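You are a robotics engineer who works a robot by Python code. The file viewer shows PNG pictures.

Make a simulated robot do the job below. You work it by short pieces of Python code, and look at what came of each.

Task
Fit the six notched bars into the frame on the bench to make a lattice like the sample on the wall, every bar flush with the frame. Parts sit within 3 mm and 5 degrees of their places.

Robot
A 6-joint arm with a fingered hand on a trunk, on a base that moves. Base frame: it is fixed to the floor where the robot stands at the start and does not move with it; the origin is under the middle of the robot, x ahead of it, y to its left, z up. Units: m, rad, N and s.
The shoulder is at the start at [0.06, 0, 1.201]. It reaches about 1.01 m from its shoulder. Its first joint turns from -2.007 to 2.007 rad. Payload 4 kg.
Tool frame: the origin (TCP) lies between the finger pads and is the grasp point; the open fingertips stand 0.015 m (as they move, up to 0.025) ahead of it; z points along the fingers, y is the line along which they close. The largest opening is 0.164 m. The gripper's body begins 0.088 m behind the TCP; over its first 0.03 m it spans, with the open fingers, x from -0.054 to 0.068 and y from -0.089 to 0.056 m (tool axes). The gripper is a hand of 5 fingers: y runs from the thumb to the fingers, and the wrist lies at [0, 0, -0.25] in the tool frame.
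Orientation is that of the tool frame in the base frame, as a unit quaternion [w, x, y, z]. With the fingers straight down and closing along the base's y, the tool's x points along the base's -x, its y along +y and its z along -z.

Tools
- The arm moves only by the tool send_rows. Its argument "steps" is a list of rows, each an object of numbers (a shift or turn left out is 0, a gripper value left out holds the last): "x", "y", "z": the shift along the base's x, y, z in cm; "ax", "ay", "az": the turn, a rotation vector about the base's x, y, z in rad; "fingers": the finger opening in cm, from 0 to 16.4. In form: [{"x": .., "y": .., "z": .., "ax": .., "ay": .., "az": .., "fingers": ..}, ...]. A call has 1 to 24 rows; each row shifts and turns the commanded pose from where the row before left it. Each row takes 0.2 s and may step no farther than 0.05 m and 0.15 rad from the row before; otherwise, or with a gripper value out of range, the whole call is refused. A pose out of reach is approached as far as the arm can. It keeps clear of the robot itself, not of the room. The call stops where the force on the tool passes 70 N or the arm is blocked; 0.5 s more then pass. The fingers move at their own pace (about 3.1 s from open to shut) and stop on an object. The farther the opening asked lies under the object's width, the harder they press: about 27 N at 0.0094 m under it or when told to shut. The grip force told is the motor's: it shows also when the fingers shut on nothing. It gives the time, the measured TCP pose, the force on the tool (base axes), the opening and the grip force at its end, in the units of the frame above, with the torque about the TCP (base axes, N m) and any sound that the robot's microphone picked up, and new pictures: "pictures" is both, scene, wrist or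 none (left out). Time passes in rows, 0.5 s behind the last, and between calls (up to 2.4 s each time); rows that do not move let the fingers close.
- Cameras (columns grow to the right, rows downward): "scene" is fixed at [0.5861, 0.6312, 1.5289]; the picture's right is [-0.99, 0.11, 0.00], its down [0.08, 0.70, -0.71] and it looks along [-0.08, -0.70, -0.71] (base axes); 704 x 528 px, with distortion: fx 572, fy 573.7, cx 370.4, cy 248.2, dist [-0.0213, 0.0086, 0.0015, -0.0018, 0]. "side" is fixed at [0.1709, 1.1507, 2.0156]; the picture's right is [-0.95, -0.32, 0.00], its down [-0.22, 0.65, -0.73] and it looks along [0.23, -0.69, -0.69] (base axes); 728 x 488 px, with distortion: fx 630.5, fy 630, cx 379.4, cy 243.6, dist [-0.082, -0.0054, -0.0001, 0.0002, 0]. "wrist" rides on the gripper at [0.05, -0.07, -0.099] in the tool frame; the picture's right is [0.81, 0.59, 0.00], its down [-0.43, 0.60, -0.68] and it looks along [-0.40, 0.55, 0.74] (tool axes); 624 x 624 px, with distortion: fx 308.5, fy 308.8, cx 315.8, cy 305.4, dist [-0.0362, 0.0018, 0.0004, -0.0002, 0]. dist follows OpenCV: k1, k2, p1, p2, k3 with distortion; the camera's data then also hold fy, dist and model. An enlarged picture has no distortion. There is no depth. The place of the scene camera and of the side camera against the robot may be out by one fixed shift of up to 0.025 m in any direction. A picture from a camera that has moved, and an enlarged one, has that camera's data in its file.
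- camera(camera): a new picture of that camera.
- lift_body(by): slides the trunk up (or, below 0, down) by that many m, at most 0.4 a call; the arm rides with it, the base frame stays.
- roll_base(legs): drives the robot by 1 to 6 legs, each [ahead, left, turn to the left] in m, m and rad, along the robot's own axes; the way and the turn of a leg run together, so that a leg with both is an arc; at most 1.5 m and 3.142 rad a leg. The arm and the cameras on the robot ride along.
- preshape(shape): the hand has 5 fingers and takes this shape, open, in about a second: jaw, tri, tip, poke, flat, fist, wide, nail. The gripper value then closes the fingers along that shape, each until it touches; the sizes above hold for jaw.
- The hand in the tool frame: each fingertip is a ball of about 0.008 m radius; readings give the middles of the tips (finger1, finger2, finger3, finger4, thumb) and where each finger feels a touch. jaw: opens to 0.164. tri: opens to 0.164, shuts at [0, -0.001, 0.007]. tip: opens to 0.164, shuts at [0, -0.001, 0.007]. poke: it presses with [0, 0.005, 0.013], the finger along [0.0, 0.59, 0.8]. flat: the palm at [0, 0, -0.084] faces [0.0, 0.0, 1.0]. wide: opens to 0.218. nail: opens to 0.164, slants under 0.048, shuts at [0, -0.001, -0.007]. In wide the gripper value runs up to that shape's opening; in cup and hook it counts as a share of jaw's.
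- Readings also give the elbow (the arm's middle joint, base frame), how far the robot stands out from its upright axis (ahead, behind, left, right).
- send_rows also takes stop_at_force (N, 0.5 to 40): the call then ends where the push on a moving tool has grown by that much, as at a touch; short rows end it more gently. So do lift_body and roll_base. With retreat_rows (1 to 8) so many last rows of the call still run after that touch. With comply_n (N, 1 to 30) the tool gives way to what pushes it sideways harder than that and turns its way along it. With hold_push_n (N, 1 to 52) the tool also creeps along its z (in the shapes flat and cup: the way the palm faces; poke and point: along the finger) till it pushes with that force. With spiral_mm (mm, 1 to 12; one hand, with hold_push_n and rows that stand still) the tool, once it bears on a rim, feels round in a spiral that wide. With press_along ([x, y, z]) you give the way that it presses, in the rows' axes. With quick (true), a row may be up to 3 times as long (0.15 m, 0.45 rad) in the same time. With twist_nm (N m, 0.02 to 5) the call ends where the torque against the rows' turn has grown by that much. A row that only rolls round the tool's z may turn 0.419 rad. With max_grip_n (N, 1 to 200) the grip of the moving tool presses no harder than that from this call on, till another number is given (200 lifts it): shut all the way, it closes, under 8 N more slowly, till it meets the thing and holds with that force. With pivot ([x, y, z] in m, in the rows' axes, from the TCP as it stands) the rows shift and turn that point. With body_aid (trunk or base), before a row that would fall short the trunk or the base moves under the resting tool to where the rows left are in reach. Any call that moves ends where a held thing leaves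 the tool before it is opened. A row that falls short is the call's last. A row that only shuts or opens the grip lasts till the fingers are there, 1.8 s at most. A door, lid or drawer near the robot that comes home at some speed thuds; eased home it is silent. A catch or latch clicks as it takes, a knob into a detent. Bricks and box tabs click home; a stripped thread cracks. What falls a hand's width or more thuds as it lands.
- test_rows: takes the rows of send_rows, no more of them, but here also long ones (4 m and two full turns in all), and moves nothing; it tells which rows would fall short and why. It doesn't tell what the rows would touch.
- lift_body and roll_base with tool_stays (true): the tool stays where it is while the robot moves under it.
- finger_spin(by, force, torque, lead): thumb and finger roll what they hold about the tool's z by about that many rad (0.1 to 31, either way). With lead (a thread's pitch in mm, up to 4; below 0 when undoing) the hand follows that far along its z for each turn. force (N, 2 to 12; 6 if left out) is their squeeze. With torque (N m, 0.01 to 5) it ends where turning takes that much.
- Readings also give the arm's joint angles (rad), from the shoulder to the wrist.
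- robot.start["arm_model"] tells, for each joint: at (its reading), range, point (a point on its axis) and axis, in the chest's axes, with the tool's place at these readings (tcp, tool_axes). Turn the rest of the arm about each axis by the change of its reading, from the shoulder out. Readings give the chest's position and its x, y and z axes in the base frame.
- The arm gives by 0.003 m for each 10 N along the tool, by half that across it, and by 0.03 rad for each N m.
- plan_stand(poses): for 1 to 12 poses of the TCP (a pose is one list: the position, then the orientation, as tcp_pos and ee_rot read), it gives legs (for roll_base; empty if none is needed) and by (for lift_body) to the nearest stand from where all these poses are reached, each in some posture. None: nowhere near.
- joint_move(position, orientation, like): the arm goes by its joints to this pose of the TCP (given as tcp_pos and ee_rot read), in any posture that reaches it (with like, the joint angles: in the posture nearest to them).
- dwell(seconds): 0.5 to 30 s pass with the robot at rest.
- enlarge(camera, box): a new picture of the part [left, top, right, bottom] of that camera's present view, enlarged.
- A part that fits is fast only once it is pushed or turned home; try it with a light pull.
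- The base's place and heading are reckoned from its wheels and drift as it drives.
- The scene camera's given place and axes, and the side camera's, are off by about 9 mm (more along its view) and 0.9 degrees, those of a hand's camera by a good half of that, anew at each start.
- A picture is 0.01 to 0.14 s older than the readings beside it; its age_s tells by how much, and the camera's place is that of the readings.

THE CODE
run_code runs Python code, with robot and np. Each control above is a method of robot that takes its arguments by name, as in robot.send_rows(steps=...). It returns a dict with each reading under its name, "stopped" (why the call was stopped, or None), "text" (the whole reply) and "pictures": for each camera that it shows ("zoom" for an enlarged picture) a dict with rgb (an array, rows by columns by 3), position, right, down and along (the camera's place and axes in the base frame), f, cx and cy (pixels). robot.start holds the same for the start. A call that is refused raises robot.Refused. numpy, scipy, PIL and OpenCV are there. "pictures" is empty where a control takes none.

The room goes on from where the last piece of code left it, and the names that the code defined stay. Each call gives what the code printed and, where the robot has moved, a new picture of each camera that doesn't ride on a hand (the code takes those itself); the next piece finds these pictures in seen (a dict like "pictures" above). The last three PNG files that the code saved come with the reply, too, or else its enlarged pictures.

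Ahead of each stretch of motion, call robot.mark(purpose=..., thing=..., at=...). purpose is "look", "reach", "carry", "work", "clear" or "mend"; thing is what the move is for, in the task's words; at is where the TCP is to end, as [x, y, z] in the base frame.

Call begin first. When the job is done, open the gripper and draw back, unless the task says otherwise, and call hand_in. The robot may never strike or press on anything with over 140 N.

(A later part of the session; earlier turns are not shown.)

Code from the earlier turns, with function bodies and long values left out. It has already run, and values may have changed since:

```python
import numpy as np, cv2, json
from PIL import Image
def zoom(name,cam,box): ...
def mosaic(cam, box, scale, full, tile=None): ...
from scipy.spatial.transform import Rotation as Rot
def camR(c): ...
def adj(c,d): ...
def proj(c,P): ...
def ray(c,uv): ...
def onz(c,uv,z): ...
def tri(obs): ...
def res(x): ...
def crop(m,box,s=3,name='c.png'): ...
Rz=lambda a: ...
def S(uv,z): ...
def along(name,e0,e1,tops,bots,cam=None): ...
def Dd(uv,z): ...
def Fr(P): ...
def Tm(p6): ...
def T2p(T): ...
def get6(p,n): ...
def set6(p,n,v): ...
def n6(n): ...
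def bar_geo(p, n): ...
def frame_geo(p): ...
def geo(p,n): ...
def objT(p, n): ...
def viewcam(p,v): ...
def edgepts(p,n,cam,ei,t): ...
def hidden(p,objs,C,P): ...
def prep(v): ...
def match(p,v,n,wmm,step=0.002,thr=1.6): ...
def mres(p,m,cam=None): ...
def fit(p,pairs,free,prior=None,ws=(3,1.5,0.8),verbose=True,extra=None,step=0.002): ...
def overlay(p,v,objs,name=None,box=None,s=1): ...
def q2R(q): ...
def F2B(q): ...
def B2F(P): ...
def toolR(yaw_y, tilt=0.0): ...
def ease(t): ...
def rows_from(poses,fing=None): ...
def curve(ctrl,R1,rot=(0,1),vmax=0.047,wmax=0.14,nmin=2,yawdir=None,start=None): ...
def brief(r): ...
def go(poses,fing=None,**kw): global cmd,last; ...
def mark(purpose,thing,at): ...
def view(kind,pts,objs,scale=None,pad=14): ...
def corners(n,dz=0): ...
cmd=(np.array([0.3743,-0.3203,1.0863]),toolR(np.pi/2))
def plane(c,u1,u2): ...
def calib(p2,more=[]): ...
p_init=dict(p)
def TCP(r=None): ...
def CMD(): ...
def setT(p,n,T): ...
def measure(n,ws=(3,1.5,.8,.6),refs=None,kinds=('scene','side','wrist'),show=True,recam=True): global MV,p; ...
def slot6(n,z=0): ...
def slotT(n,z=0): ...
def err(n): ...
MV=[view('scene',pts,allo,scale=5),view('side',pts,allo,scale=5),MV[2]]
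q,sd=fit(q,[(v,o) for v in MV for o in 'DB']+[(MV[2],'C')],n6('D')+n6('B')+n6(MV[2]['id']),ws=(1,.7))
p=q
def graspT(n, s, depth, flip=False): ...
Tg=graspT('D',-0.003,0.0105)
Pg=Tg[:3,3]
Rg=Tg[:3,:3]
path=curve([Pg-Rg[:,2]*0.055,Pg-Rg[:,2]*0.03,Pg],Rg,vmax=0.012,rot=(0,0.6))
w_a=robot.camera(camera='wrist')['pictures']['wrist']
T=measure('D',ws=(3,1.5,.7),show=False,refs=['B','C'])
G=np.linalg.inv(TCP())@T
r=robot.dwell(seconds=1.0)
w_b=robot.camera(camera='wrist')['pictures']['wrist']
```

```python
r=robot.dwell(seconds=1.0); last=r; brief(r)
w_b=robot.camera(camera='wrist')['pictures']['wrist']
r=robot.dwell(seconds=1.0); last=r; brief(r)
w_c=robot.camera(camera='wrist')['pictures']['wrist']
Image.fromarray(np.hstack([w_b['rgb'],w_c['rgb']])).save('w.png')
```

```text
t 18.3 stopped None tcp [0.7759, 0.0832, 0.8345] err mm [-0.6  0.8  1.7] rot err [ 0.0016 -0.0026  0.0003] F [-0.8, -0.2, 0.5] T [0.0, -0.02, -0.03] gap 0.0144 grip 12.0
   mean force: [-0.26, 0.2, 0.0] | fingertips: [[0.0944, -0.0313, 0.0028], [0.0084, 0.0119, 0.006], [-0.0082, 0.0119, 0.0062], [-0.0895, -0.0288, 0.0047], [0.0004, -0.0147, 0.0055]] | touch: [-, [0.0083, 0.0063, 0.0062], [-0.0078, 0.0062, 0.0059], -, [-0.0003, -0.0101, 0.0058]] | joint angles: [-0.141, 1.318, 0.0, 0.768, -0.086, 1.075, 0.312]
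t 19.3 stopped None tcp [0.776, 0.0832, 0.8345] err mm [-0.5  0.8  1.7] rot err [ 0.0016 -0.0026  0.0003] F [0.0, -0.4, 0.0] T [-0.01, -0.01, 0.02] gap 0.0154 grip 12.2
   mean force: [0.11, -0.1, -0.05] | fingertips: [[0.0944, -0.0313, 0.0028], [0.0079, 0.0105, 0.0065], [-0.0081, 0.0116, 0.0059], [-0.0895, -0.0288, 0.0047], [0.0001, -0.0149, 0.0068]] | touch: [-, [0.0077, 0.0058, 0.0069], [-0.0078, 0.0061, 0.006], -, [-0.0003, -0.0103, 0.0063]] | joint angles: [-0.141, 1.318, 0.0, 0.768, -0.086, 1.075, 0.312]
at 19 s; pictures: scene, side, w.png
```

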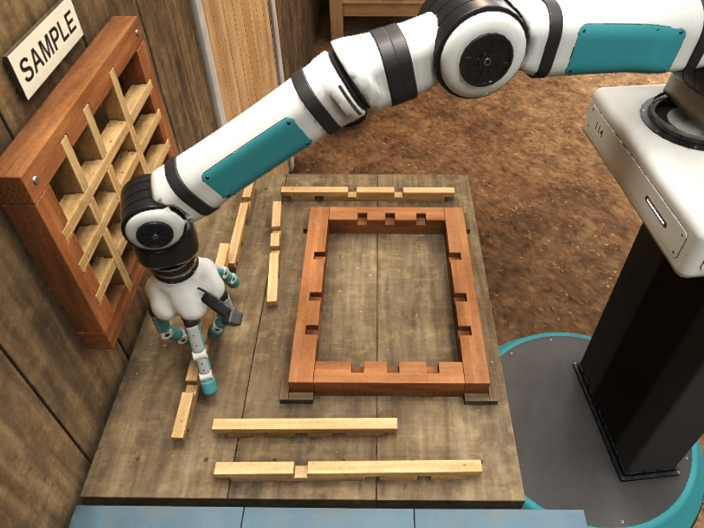

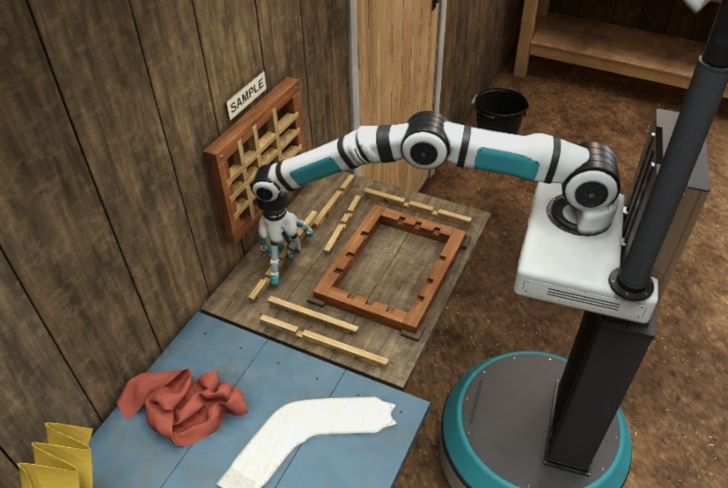

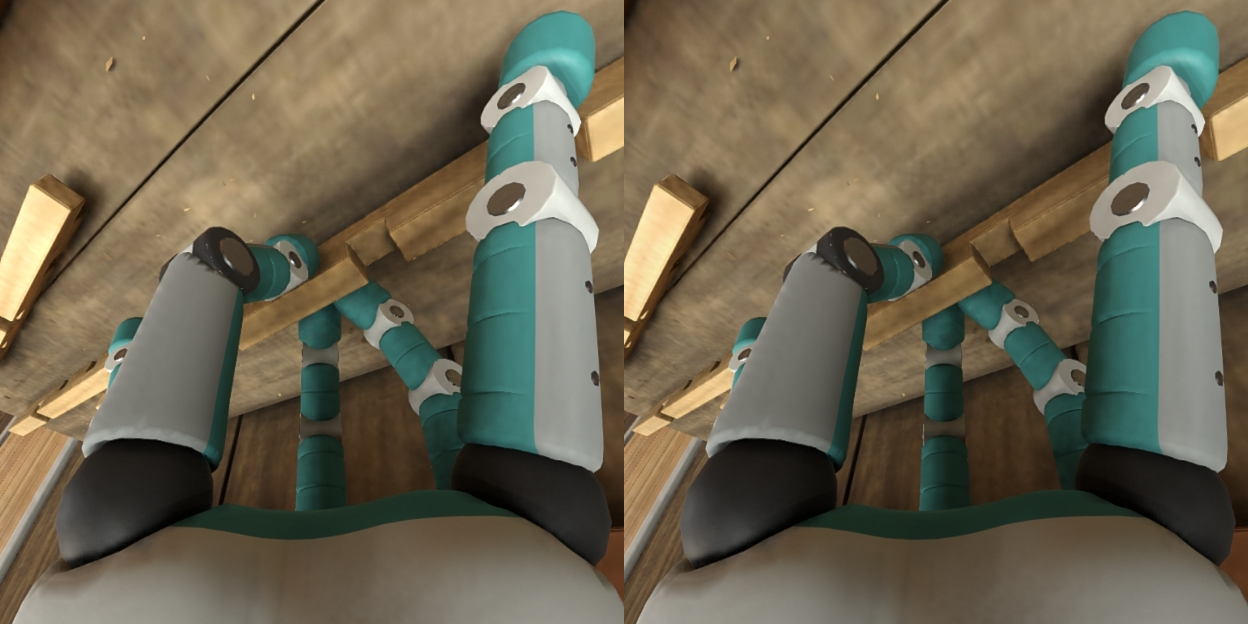

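```python
mark('carry','long bar with three top notches',(slotT('D')@np.linalg.inv(G))[:3,3])
path=curve([cmd[0]+[0,0,0.02]],cmd[1],vmax=0.008)
r=go(path,0)
setT(p,'D',TCP()@G)
T=measure('D',ws=(3,1.5,.7),show=False,refs=['B','C']); G=np.linalg.inv(TCP())@T; print(G)
Image.fromarray(overlay(p,MV[2],['D'],s=0.6)).save('w.png')
```

```text
t 20.4 stopped None tcp [0.7762, 0.0841, 0.8557] err mm [-0.3  1.7  2.9] rot err [ 0.0015 -0.0053  0.0019] F [0.5, -0.1, -1.3] T [0.01, 0.01, 0.0] gap 0.0151 grip 11.8
   fingertips: [[0.0944, -0.0313, 0.0028], [0.0088, 0.0108, 0.0061], [-0.0081, 0.0116, 0.0059], [-0.0895, -0.0288, 0.0047], [0.0001, -0.0149, 0.0068]] | touch: [-, [0.0089, 0.006, 0.0063], [-0.0077, 0.0055, 0.0066], -, [-0.0003, -0.0103, 0.0058]] | joint angles: [-0.141, 1.276, 0.0, 0.792, -0.086, 1.091, 0.311] | joints allow a turn about the tool's z of: [2.618, -3.316]
sc15/D 200/216 0.08mm | si16/D 210/230 0.11mm | wr17/D 88/99 0.09mm | wr17/B 151/165 0.10mm | wr17/C 123/139 0.12mm
D pose mm/mrad [ 277.12   95.08   21.7   -44.14  106.98 1561.29] sd [0.15 0.22 0.31 5.96 1.51 0.77]
wrist dev [-0.5 -0.7  1.2  2.7 -0.3  2. ]
[[ 0.9996  0.0009  0.0281  0.0019]
 [ 0.002  -0.9992 -0.039  -0.0019]
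 [ 0.028   0.039  -0.9988 -0.0021]
 [ 0.      0.      0.      1.    ]]
at 20 s; pictures: scene, side, w.png
```

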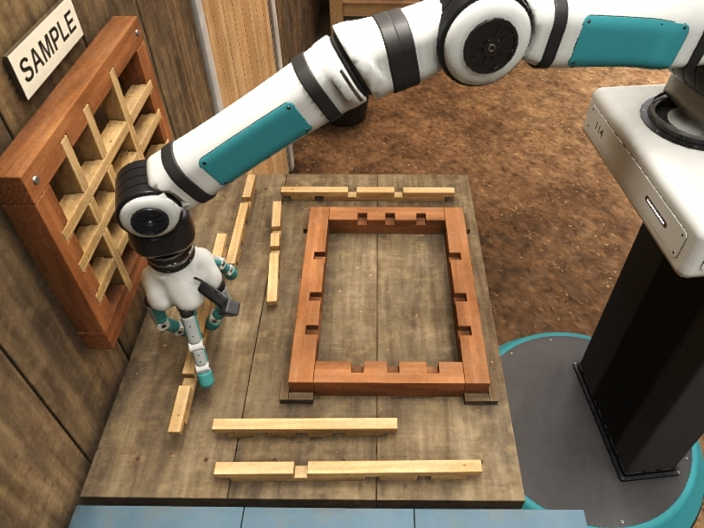

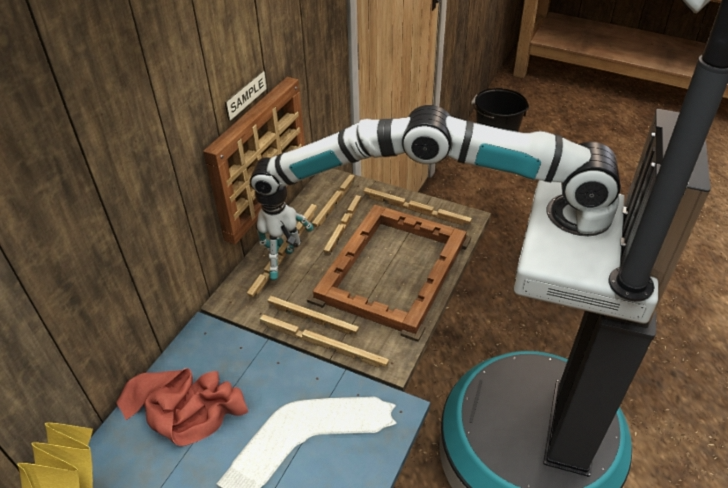

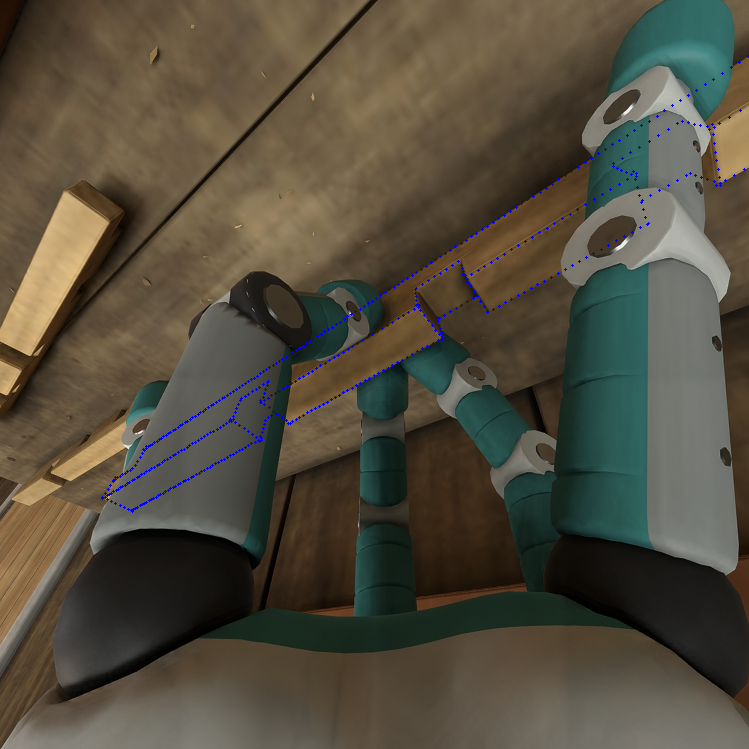

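```python
def rel_target(Tbar_des,n):
    # move the commanded pose by the displacement that the bar needs
    return Tbar_des@np.linalg.inv(objT(p,n))@CMD()
Tt=slotT('D',0.033)@np.linalg.inv(G)
P1=Tt[:3,3];Pc=cmd[0]
path=curve([Pc+[0,0,0.04],Pc+[-0.04,0,0.035],P1+[0.06,0,0.018],P1+[0.005,0,0.02],P1],Tt[:3,:3],rot=(0,0.4),vmax=0.035)
for P,R in path:
    T=np.eye(4);T[:3,:3]=R;T[:3,3]=P;T=T@G
    print(B2F((T@[-.15,0,-.024,1])[:3]),B2F((T@[.15,0,-.024,1])[:3]))
r=go(path,0)
if not r['stopped']:
    setT(p,'D',TCP()@G)
    T=measure('D',ws=(6,3,1.5,.7),show=False); err('D'); G=np.linalg.inv(TCP())@T; print(G)
    Image.fromarray(overlay(p,MV[0],['D'],s=0.7)).save('o1.png');Image.fromarray(overlay(p,MV[2],['D','fr'],s=0.7)).save('w.png')
```

```text
[ 0.2766 -0.0583  0.0135] [ 0.2802  0.2402 -0.0167]
[ 0.2738 -0.0587  0.0202] [ 0.2766  0.2403 -0.0038]
[ 0.2604 -0.0618  0.0267] [0.2624 0.2377 0.0091]
[ 0.2379 -0.0676  0.0289] [0.2391 0.2322 0.0176]
[ 0.2084 -0.0756  0.0286] [0.2089 0.2244 0.0237]
[ 0.1767 -0.0845  0.0277] [0.1767 0.2155 0.0273]
[ 0.1449 -0.0938  0.028 ] [0.1449 0.2062 0.028 ]
[ 0.113  -0.1031  0.028 ] [0.113  0.1969 0.028 ]
[ 0.0812 -0.1124  0.0276] [0.0812 0.1876 0.0276]
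[ 0.0493 -0.1215  0.0269] [0.0493 0.1785 0.0269]
[ 0.0173 -0.1305  0.0257] [0.0173 0.1695 0.0257]
[-0.0125 -0.1386  0.0239] [-0.0125  0.1614  0.0239]
[-0.0358 -0.1445  0.0214] [-0.0358  0.1555  0.0214]
[-0.0522 -0.1482  0.0176] [-0.0522  0.1518  0.0176]
[-0.0607 -0.1498  0.0121] [-0.0607  0.1502  0.0121]
[-0.0622 -0.15    0.009 ] [-0.0622  0.15    0.009 ]
t 24.7 stopped None tcp [0.4292, 0.0307, 0.8697] err mm [1.2 0.4 3. ] rot err [ 0.0005 -0.0062 -0.0011] F [-0.6, 0.3, -0.3] T [0.0, -0.03, -0.03] gap 0.0135 grip 12.0
   fingertips: [[0.0944, -0.0313, 0.0028], [0.0088, 0.0108, 0.0061], [-0.009, 0.0118, 0.0053], [-0.0895, -0.0288, 0.0047], [0.0001, -0.0149, 0.0068]] | touch: [-, [0.0087, 0.006, 0.0066], [-0.0087, 0.0053, 0.0066], -, [0.0011, -0.0097, 0.0068]] | joint angles: [-0.058, 0.508, 0.0, 2.3, 0.101, 0.361, 0.082] | joints allow a turn about the tool's z of: [2.967, -2.967]
sc18/D 164/187 0.13mm | si19/D 184/207 0.10mm | wr20/D 99/108 0.07mm | wr20/fr 280/305 0.08mm | wr20/A 119/127 0.12mm | wr20/C 89/102 0.12mm | wr20/B 107/115 0.14mm
D pose mm/mrad [ -63.52    2.42   36.1    -3.45  -12.01 1560.82] sd [0.09 0.14 0.19 7.28 1.49 0.73]
wrist dev [-1.9  1.3  1.   2.9 -2.1  0.8]
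D ends (along,across,height) mm [ 2.58  3.   34.07] [ 2.54 -0.36 38.13] roll -0.003
[[ 0.9998  0.0098  0.0173  0.0038]
 [ 0.0105 -0.9993 -0.0365 -0.0044]
 [ 0.0169  0.0366 -0.9992 -0.0021]
 [ 0.      0.      0.      1.    ]]
at 25 s; pictures: scene, side, o1.png, w.png
```

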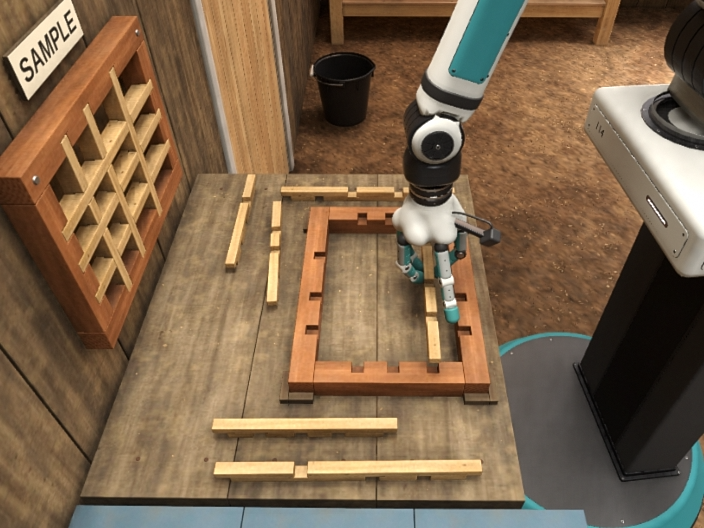

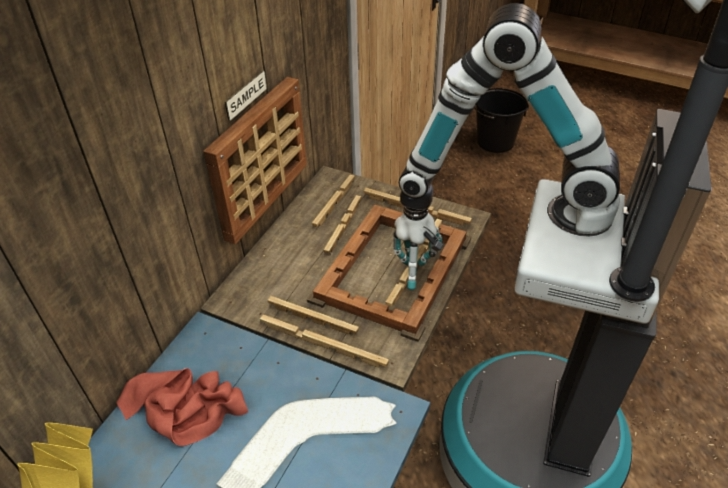

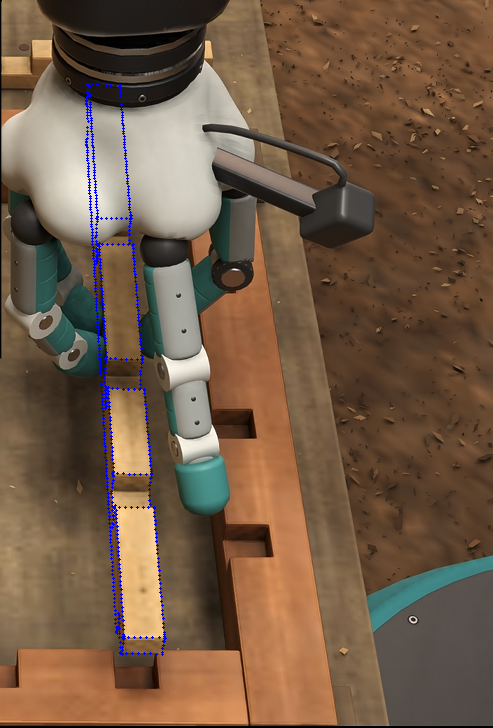

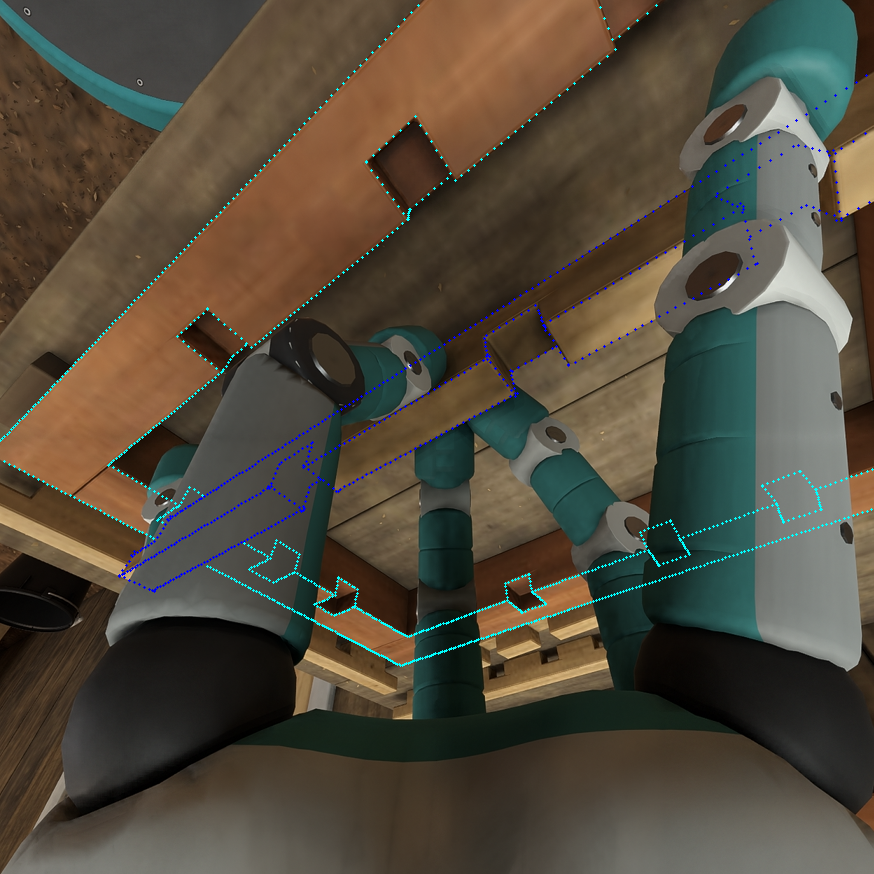

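```python
def step_to(n,z,off=(0,0),vmax=0.004,lead=0.5,meas=True,fing=0,**kw):
    global G
    S_=slotT(n,z).copy();S_[:3,3]+=S_[:3,:3]@[off[0],off[1],0]
    Tb=objT(p,n);C0=CMD();Tt=S_@np.linalg.inv(Tb)@C0
    d=Tt[:3,3]-C0[:3,3];rv=Rot.from_matrix(Tt[:3,:3]@C0[:3,:3].T).as_rotvec()
    N=max(3,int(np.ceil(abs(d[2])/vmax))+1);path=[]
    for i in range(1,N+1):
        a=min(1,i/max(1,np.floor(N*lead)));b=float(ease(i/N))*0.5+0.5*i/N
        path.append((C0[:3,3]+d*[a,a,b],Rot.from_rotvec(rv*a).as_matrix()@C0[:3,:3]))
    print('step mm',np.round(d*1000,2),'rot',np.round(rv,4))
    G=np.linalg.inv(TCP())@Tb
    r=go(path,fing,**kw)
    if meas:
        setT(p,n,TCP()@G)
        T=measure(n,ws=(3,1.5,.7,.6),show=False); err(n); G=np.linalg.inv(TCP())@T; print('G',G[:3,3],G[0,1],G[2,0],G[2,1])
        Image.fromarray(overlay(p,MV[1],[n],s=1)).save('o1.png')
    return r
r=step_to('D',0.026)
```

```text
step mm [  1.08  -2.6  -10.06] rot [-0.0115  0.0049  0.01  ]
t 25.8 stopped None tcp [0.4294, 0.0283, 0.8597] err mm [0.3 0.6 3. ] rot err [ 0.0025 -0.0093  0.0033] F [0.2, 0.8, 0.0] T [-0.05, 0.02, -0.03] gap 0.0145 grip 11.9
   fingertips: [[0.0944, -0.0313, 0.0028], [0.0088, 0.0108, 0.0061], [-0.009, 0.0118, 0.0053], [-0.0895, -0.0288, 0.0047], [0.0001, -0.0149, 0.0068]] | touch: [-, [0.0087, 0.0059, 0.0057], [-0.0096, 0.0055, 0.0062], -, [-0.0003, -0.0103, 0.0056]] | joint angles: [-0.058, 0.539, 0.0, 2.288, 0.075, 0.344, 0.091] | joints allow a turn about the tool's z of: [2.793, -3.142]
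sc21/D 154/187 0.13mm | si22/D 175/208 0.11mm | wr23/D 90/106 0.09mm | wr23/fr 273/295 0.10mm | wr23/A 111/149 0.13mm | wr23/C 81/92 0.11mm | wr23/B 92/105 0.15mm
D pose mm/mrad [ -61.97   -0.17   26.83    2.93  -11.81 1584.03] sd [0.1  0.16 0.21 7.45 1.47 0.81]
wrist dev [-1.7  2.3  1.4  3.2 -1.   0.8]
D ends (along,across,height) mm [-0.01 -2.38 24.84] [-0.06  2.08 28.83] roll 0.003
G [ 0.0036 -0.0033 -0.0029] 0.0010341275425981794 0.00772302311027224 0.030675113563288343
at 26 s; pictures: scene, side, o1.png
```

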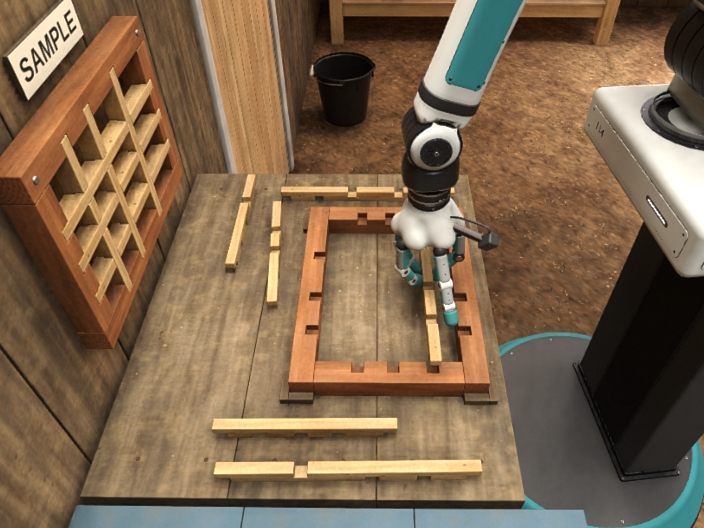

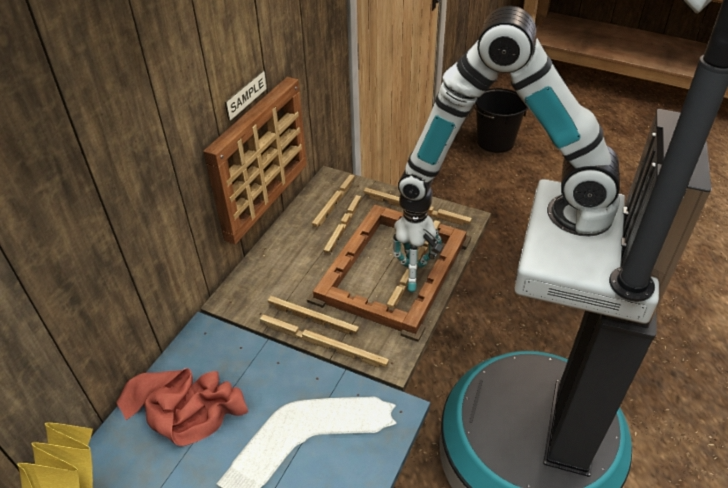

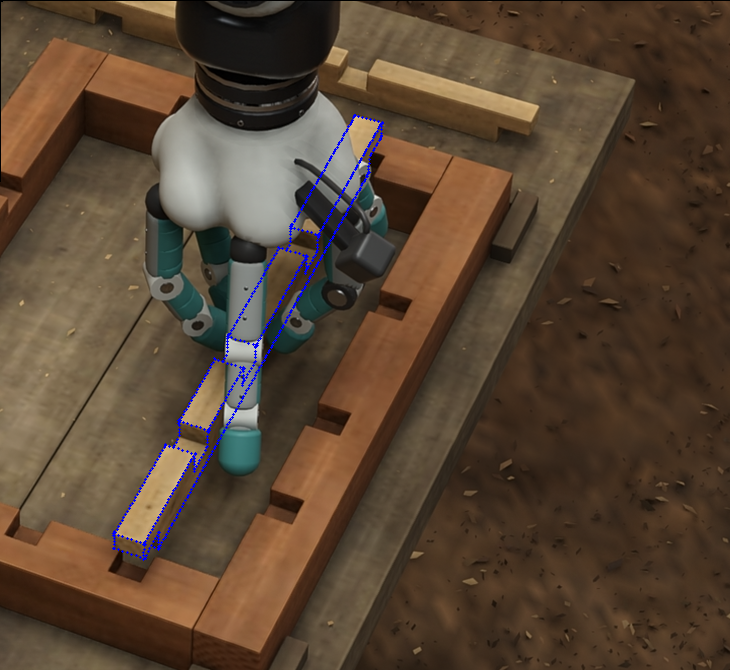

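```python
def step_to(n,z,off=(0,0),vmax=0.004,lead=0.5,meas=True,fing=0,gain=(1,1,1),**kw):
    global G
    e=get6(p,n)-slot6(n);e[5]=(e[5]+np.pi)%(2*np.pi)-np.pi
    d6=slot6(n,z);d6[3:]+=e[3:]*(1-np.array(gain))
    S_=objT(p,'fr')@Tm(d6);S_[:3,3]+=slotT(n)[:3,:3]@[off[0],off[1],0]
    Tb=objT(p,n);Tt=S_@np.linalg.inv(Tb)@TCP();C0=CMD()
    d=Tt[:3,3]-TCP()[:3,3];rv=Rot.from_matrix(S_[:3,:3]@Tb[:3,:3].T).as_rotvec()
    N=max(3,int(np.ceil(abs(d[2])/vmax))+1);path=[]
    for i in range(1,N+1):
        a=min(1,i/max(1,np.floor(N*lead)));b=float(ease(i/N))*0.5+0.5*i/N
        path.append((C0[:3,3]+d*[a,a,b],Rot.from_rotvec(rv*a).as_matrix()@C0[:3,:3]))
    print('step mm',np.round(d*1000,2),'rot',np.round(rv,4))
    G=np.linalg.inv(TCP())@Tb
    r=go(path,fing,**kw)
    if meas: look(n)
    return r
def look(n,held=True,ws=(3,1.5,.7,.6)):
    global G
    if held: setT(p,n,TCP()@G)
    T=measure(n,ws=ws,show=False); err(n)
    if held: G=np.linalg.inv(TCP())@T; print('G',G[:3,3],np.round([G[0,1],G[2,0],G[2,1]],4))
    Image.fromarray(overlay(p,MV[1],[n],s=1)).save('o1.png')
r=step_to('D',0.0145,gain=(0.5,0.8,0.7))
```

```text
step mm [ -0.2    0.14 -12.29] rot [-0.0096 -0.0004 -0.0093]
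t 27.1 stopped None tcp [0.4287, 0.03, 0.8473] err mm [-0.2  2.1  2.9] rot err [ 0.002  -0.0068  0.0043] F [0.7, -0.7, -0.6] T [-0.01, 0.02, -0.03] gap 0.0145 grip 11.9
   fingertips: [[0.0944, -0.0313, 0.0028], [0.0088, 0.0108, 0.0061], [-0.009, 0.0118, 0.0053], [-0.0895, -0.0288, 0.0047], [0.0001, -0.0149, 0.0068]] | touch: [-, [0.0092, 0.0061, 0.0062], [-0.0089, 0.0057, 0.0057], -, [0.0002, -0.0106, 0.0061]] | joint angles: [-0.066, 0.579, 0.0, 2.278, 0.052, 0.316, 0.131] | joints allow a turn about the tool's z of: [2.793, -3.142]
sc24/D 144/175 0.15mm | si25/D 165/192 0.22mm | wr26/D 85/107 0.08mm | wr26/fr 282/308 0.10mm | wr26/A 101/176 0.13mm | wr26/C 76/96 0.12mm | wr26/B 35/38 0.22mm
D pose mm/mrad [ -61.87    0.88   12.81    9.52   -4.47 1573.07] sd [0.1  0.13 0.24 8.24 2.13 0.91]
wrist dev [-2.   2.   2.1  2.8 -1.7 -0.4]
D ends (along,across,height) mm [ 0.94 -0.54 12.05] [ 0.93  0.21 13.56] roll 0.01
G [ 0.003  -0.0023 -0.0014] [0.0037 0.0049 0.025 ]
at 27 s; pictures: scene, side, o1.png
```

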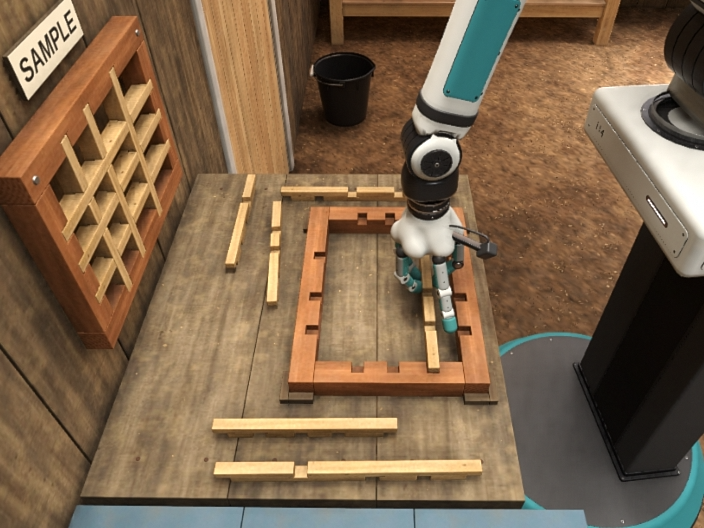

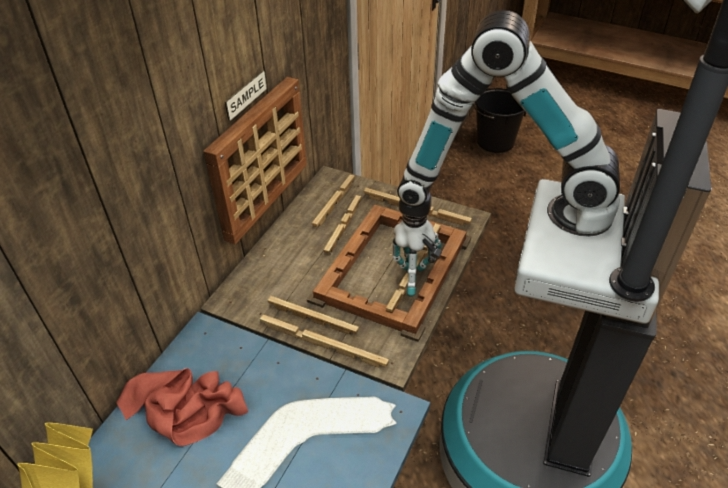

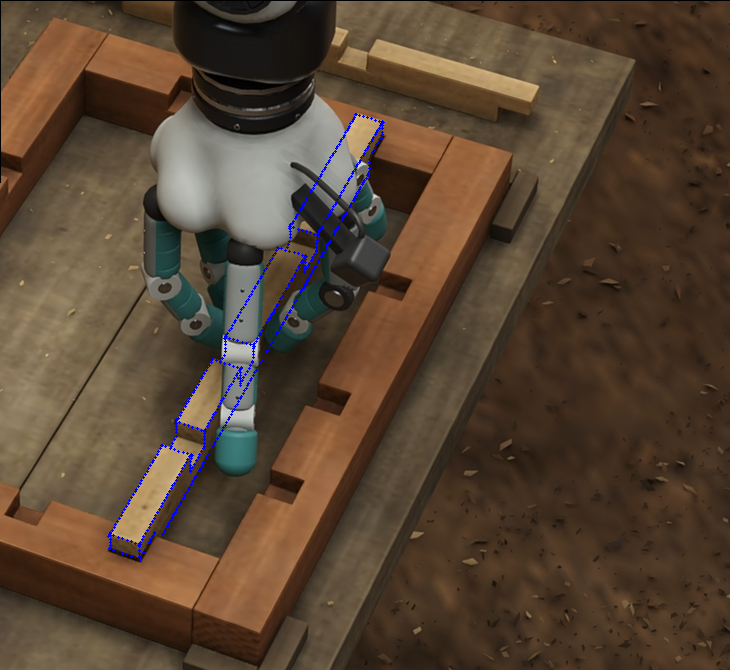

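```python
def frame_shift(views):
    q,sd=fit(p,[(v,'fr') for v in views],['fr.x','fr.y','fr.rz'],ws=(1.5,.7))
    print('frame shift mm/mrad',np.round((get6(q,'fr')-get6(p,'fr'))*1000,2)); return q
for v in MV[:2]: frame_shift([v])
a=overlay(p,MV[0],['D','fr'],s=1); Image.fromarray(a).save('o1.png')
```

```text
sc24/fr 243/283 0.05mm
frame shift mm/mrad [-0.01 -0.03  0.    0.    0.    0.32]
si25/fr 452/505 0.08mm
frame shift mm/mrad [-0.05 -0.11  0.    0.    0.   -0.07]
at 27 s; pictures: o1.png
```

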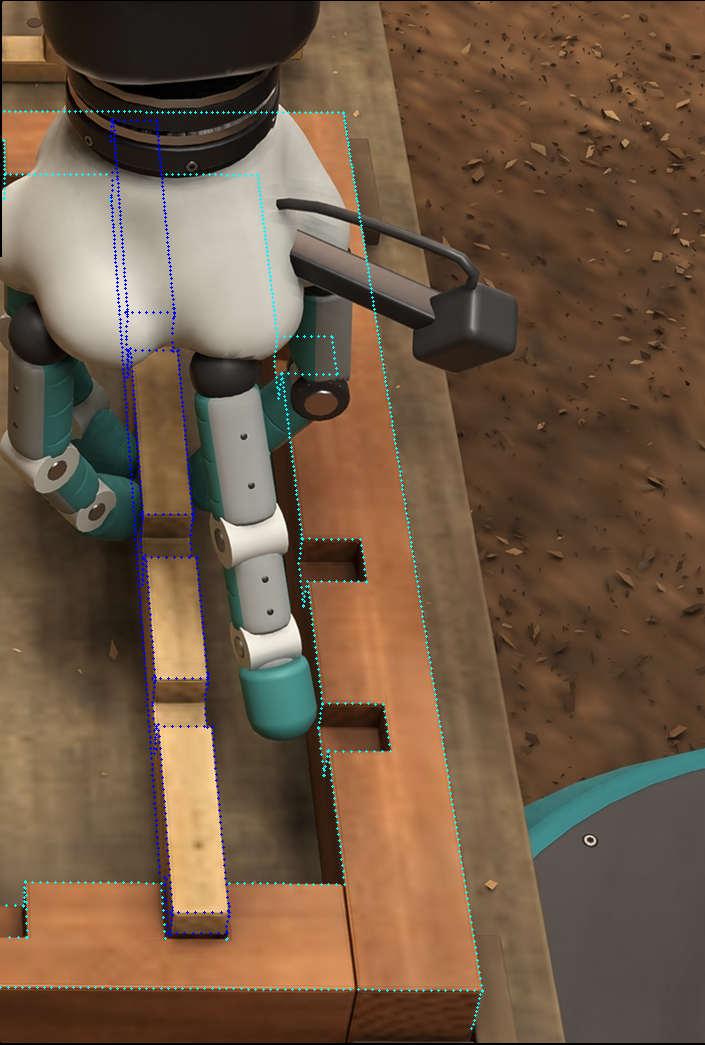

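```python
r=step_to('D',0.0,gain=(0.5,0.6,0.5),vmax=0.003,lead=0.3,stop_at_force=6)
```

```text
step mm [ -0.38  -0.85 -12.79] rot [-0.0032 -0.0044 -0.0011]
t 28.8 stopped stopped in row 6: the force on the tool changed by as much as was asked; the commanded pose now lies on the row's line, as far along as the tool got tcp [0.4277, 0.0285, 0.8408] err mm [0. 0. 0.] rot err [0. 0. 0.] F [0.5, -0.2, 1.1] T [0.02, 0.0, 0.0] gap 0.0154 grip 11.8
   fingertips: [[0.0944, -0.0313, 0.0028], [0.0088, 0.0108, 0.0061], [-0.009, 0.0118, 0.0053], [-0.0895, -0.0288, 0.0047], [0.0003, -0.0146, 0.0057]] | touch: [-, [0.0083, 0.0065, 0.0068], [-0.0089, 0.0063, 0.0054], -, [0.0003, -0.0095, 0.0058]] | joint angles: [-0.063, 0.599, 0.0, 2.272, 0.058, 0.302, 0.122] | joints allow a turn about the tool's z of: [2.793, -3.142] | stopped in row 6: the force on the tool changed by as much as was asked; the commanded pose now lies on the row's line, as far along as the tool got
sc27/D 136/163 0.11mm | si28/D 163/180 0.11mm | wr29/D 93/105 0.07mm | wr29/fr 289/313 0.10mm | wr29/A 79/163 0.15mm | wr29/C 78/104 0.10mm | wr29/B 18/20 0.06mm
D pose mm/mrad [ -62.39   -0.52    6.59   17.53  -37.57 1575.29] sd [0.11 0.13 0.2  7.41 1.55 1.02]
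wrist dev [-2.1  1.6  0.2  3.4  1.4  1.5]
D ends (along,across,height) mm [ 0.05 -0.25  0.27] [-0.19  1.15 12.94] roll 0.018
G [ 0.0032 -0.002  -0.0016] [ 0.0013 -0.0268  0.0185]
at 29 s; pictures: scene, side, o1.png
```

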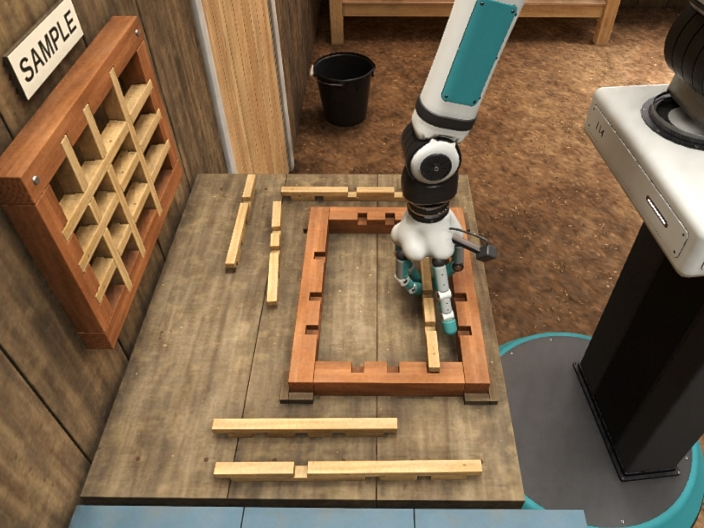

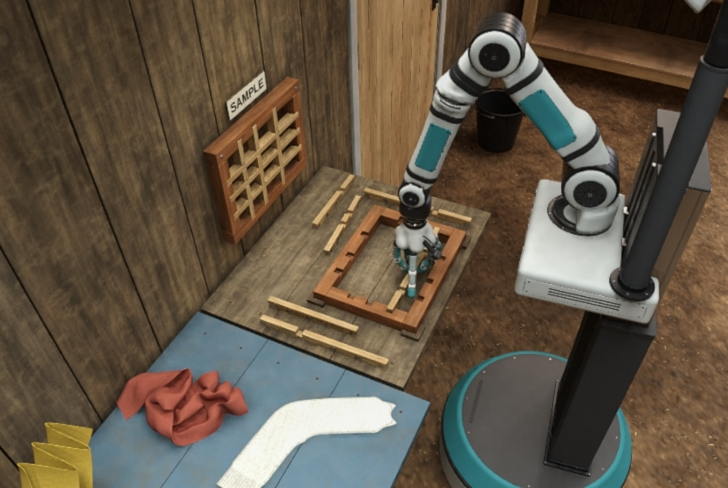

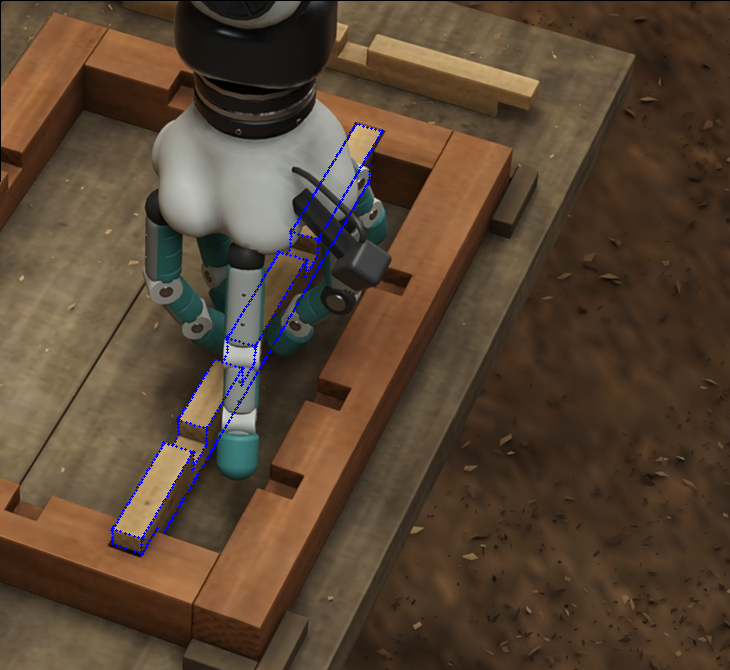

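```python
def nudge(n,moves,fing=0,**kw):
    # moves: rows of cumulative (along, across, up in mm, yaw in rad) in the slot's axes
    Rs=slotT(n)[:3,:3];P,R=cmd
    return go([(P+Rs@np.array(m[:3])/1000,Rz(m[3] if len(m)>3 else 0)@R) for m in moves],fing,**kw)
r=nudge('D',[(0,-0.5,0,-.002),(0,-0.8,0,-.004),(0,-0.8,-1,-.004),(0,-0.7,-3,-.004),(0,-0.5,-5,-.004),(0,-0.5,-6.5,-.004)],stop_at_force=6)
look('D',ws=(6,3,1.5,.7))
```

```text
t 30.3 stopped None tcp [0.4302, 0.0281, 0.8331] err mm [ 2.  -0.3 -1.2] rot err [-0.0018 -0.0041 -0.0031] F [-0.3, 0.1, 2.5] T [0.0, 0.02, 0.0] gap 0.0154 grip 11.4
   fingertips: [[0.0944, -0.0313, 0.0028], [0.0088, 0.0108, 0.0061], [-0.009, 0.0118, 0.0053], [-0.0895, -0.0288, 0.0047], [0.0003, -0.0146, 0.0057]] | touch: [-, [0.0093, 0.0049, 0.0055], [-0.0089, 0.0067, 0.0062], -, [-0.0005, -0.0103, 0.0062]] | joint angles: [-0.063, 0.618, 0.0, 2.267, 0.054, 0.286, 0.133] | joints allow a turn about the tool's z of: [2.793, -3.142]
sc30/D 133/160 0.12mm | si31/D 141/152 0.09mm | wr32/D 85/103 0.05mm | wr32/fr 275/324 0.08mm | wr32/A 59/155 0.14mm | wr32/C 72/104 0.09mm | wr32/B 5/5 0.11mm
D pose mm/mrad [ -61.94   -0.34    0.44    1.67   -0.09 1571.28] sd [0.11 0.15 0.22 7.6  1.86 1.02]
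wrist dev [-1.7  1.5  0.7  2.8 -0.3  0.1]
D ends (along,across,height) mm [-0.33 -0.27  0.42] [-0.33 -0.11  0.45] roll 0.002
G [ 0.0035 -0.0042 -0.0031] [-0.0017  0.0095  0.0301]
at 30 s; pictures: scene, side, o1.png
```

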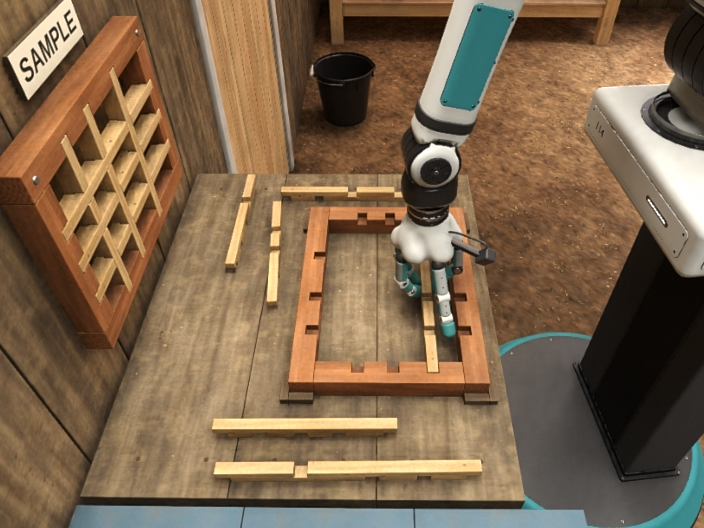

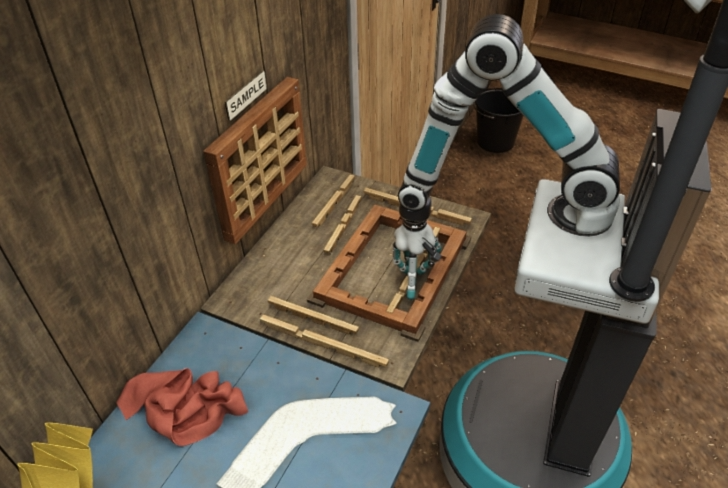

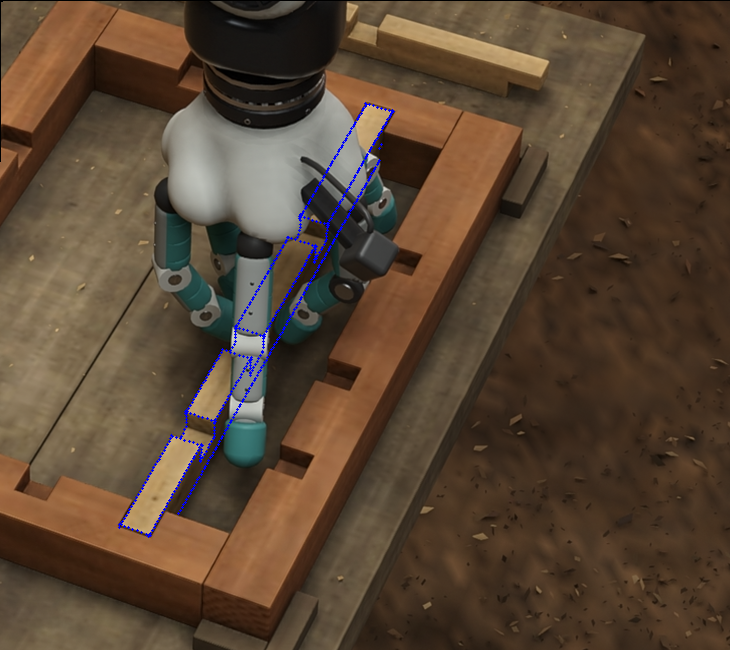

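```python
mark('clear','long bar with three top notches',cmd[0]+[0,0,0.05])
r=go([cmd]*5,1.4,max_grip_n=200)
Image.fromarray(robot.camera(camera='wrist')['pictures']['wrist']['rgb']).save('w.png')
```

```text
t 31.8 stopped None tcp [0.4303, 0.028, 0.8334] err mm [ 2.1 -0.4 -0.9] rot err [-0.0018 -0.0041 -0.0031] F [-0.8, 0.1, 1.3] T [-0.03, 0.03, 0.0] gap 0.015 grip 4.2
   mean force: [-1.22, 0.66, 2.14] | fingertips: [[0.1029, -0.0339, -0.0024], [0.0084, 0.0124, 0.0062], [-0.0095, 0.0118, 0.007], [-0.0965, -0.032, 0.0008], [0.0002, -0.016, 0.0072]] | touch: [-, [0.0088, 0.0058, 0.0069], [-0.0087, 0.0062, 0.007], -, [0.0002, -0.0099, 0.0074]] | joint angles: [-0.063, 0.618, 0.0, 2.265, 0.054, 0.288, 0.133] | joints allow a turn about the tool's z of: [2.793, -3.142]
at 32 s; pictures: scene, side, w.png
```

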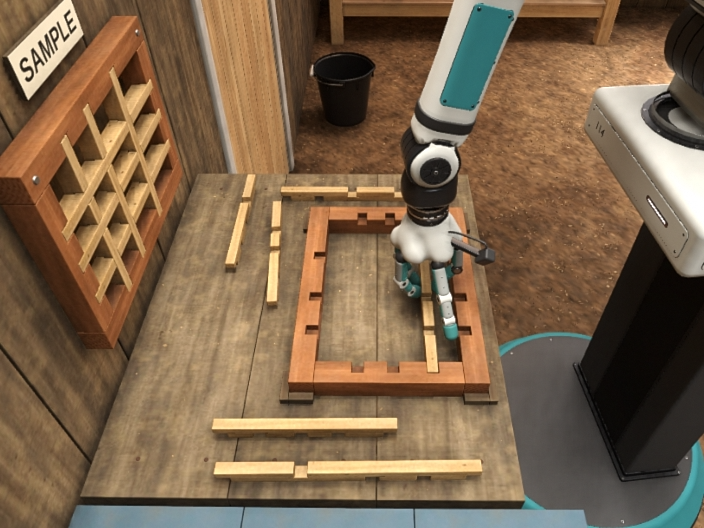

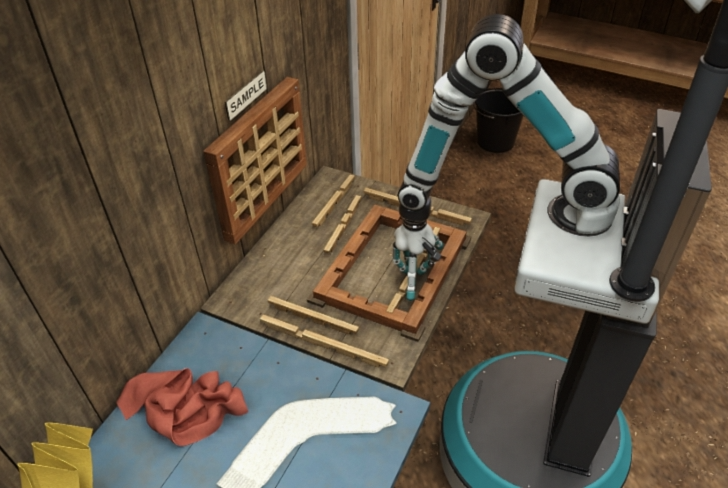

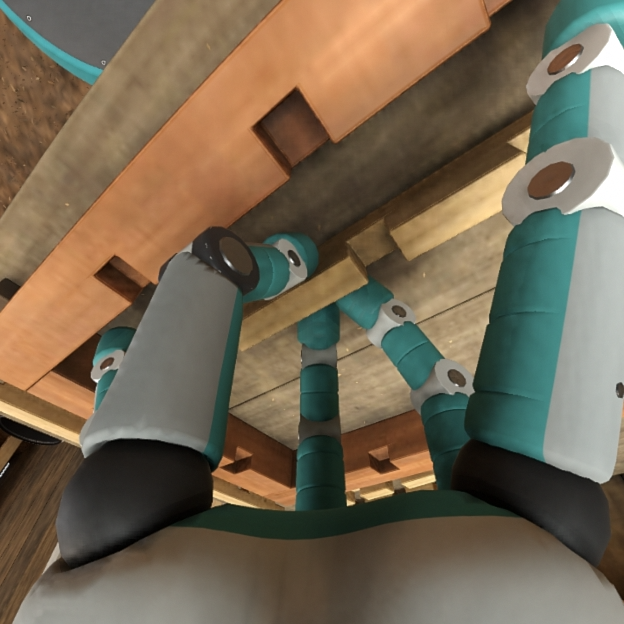

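```python
r=robot.dwell(seconds=1.5); last=r; brief(r)
```

```text
t 33.3 stopped None tcp [0.4303, 0.028, 0.8333] err mm [ 2.1 -0.4 -1. ] rot err [-0.0018 -0.0041 -0.0031] F [-2.0, 0.5, 1.9] T [-0.01, 0.03, -0.01] gap 0.0151 grip 3.5
   mean force: [-1.65, 0.46, 1.93] | fingertips: [[0.1022, -0.0332, -0.0027], [0.0098, 0.0125, 0.0064], [-0.0095, 0.0129, 0.006], [-0.1018, -0.0332, -0.0034], [0.0002, -0.016, 0.0072]] | touch: [-, [0.009, 0.0064, 0.0067], [-0.0092, 0.0063, 0.0074], -, [0.0, -0.0108, 0.0072]] | joint angles: [-0.063, 0.618, 0.0, 2.265, 0.054, 0.288, 0.131]
at 33 s; pictures: scene, side
```

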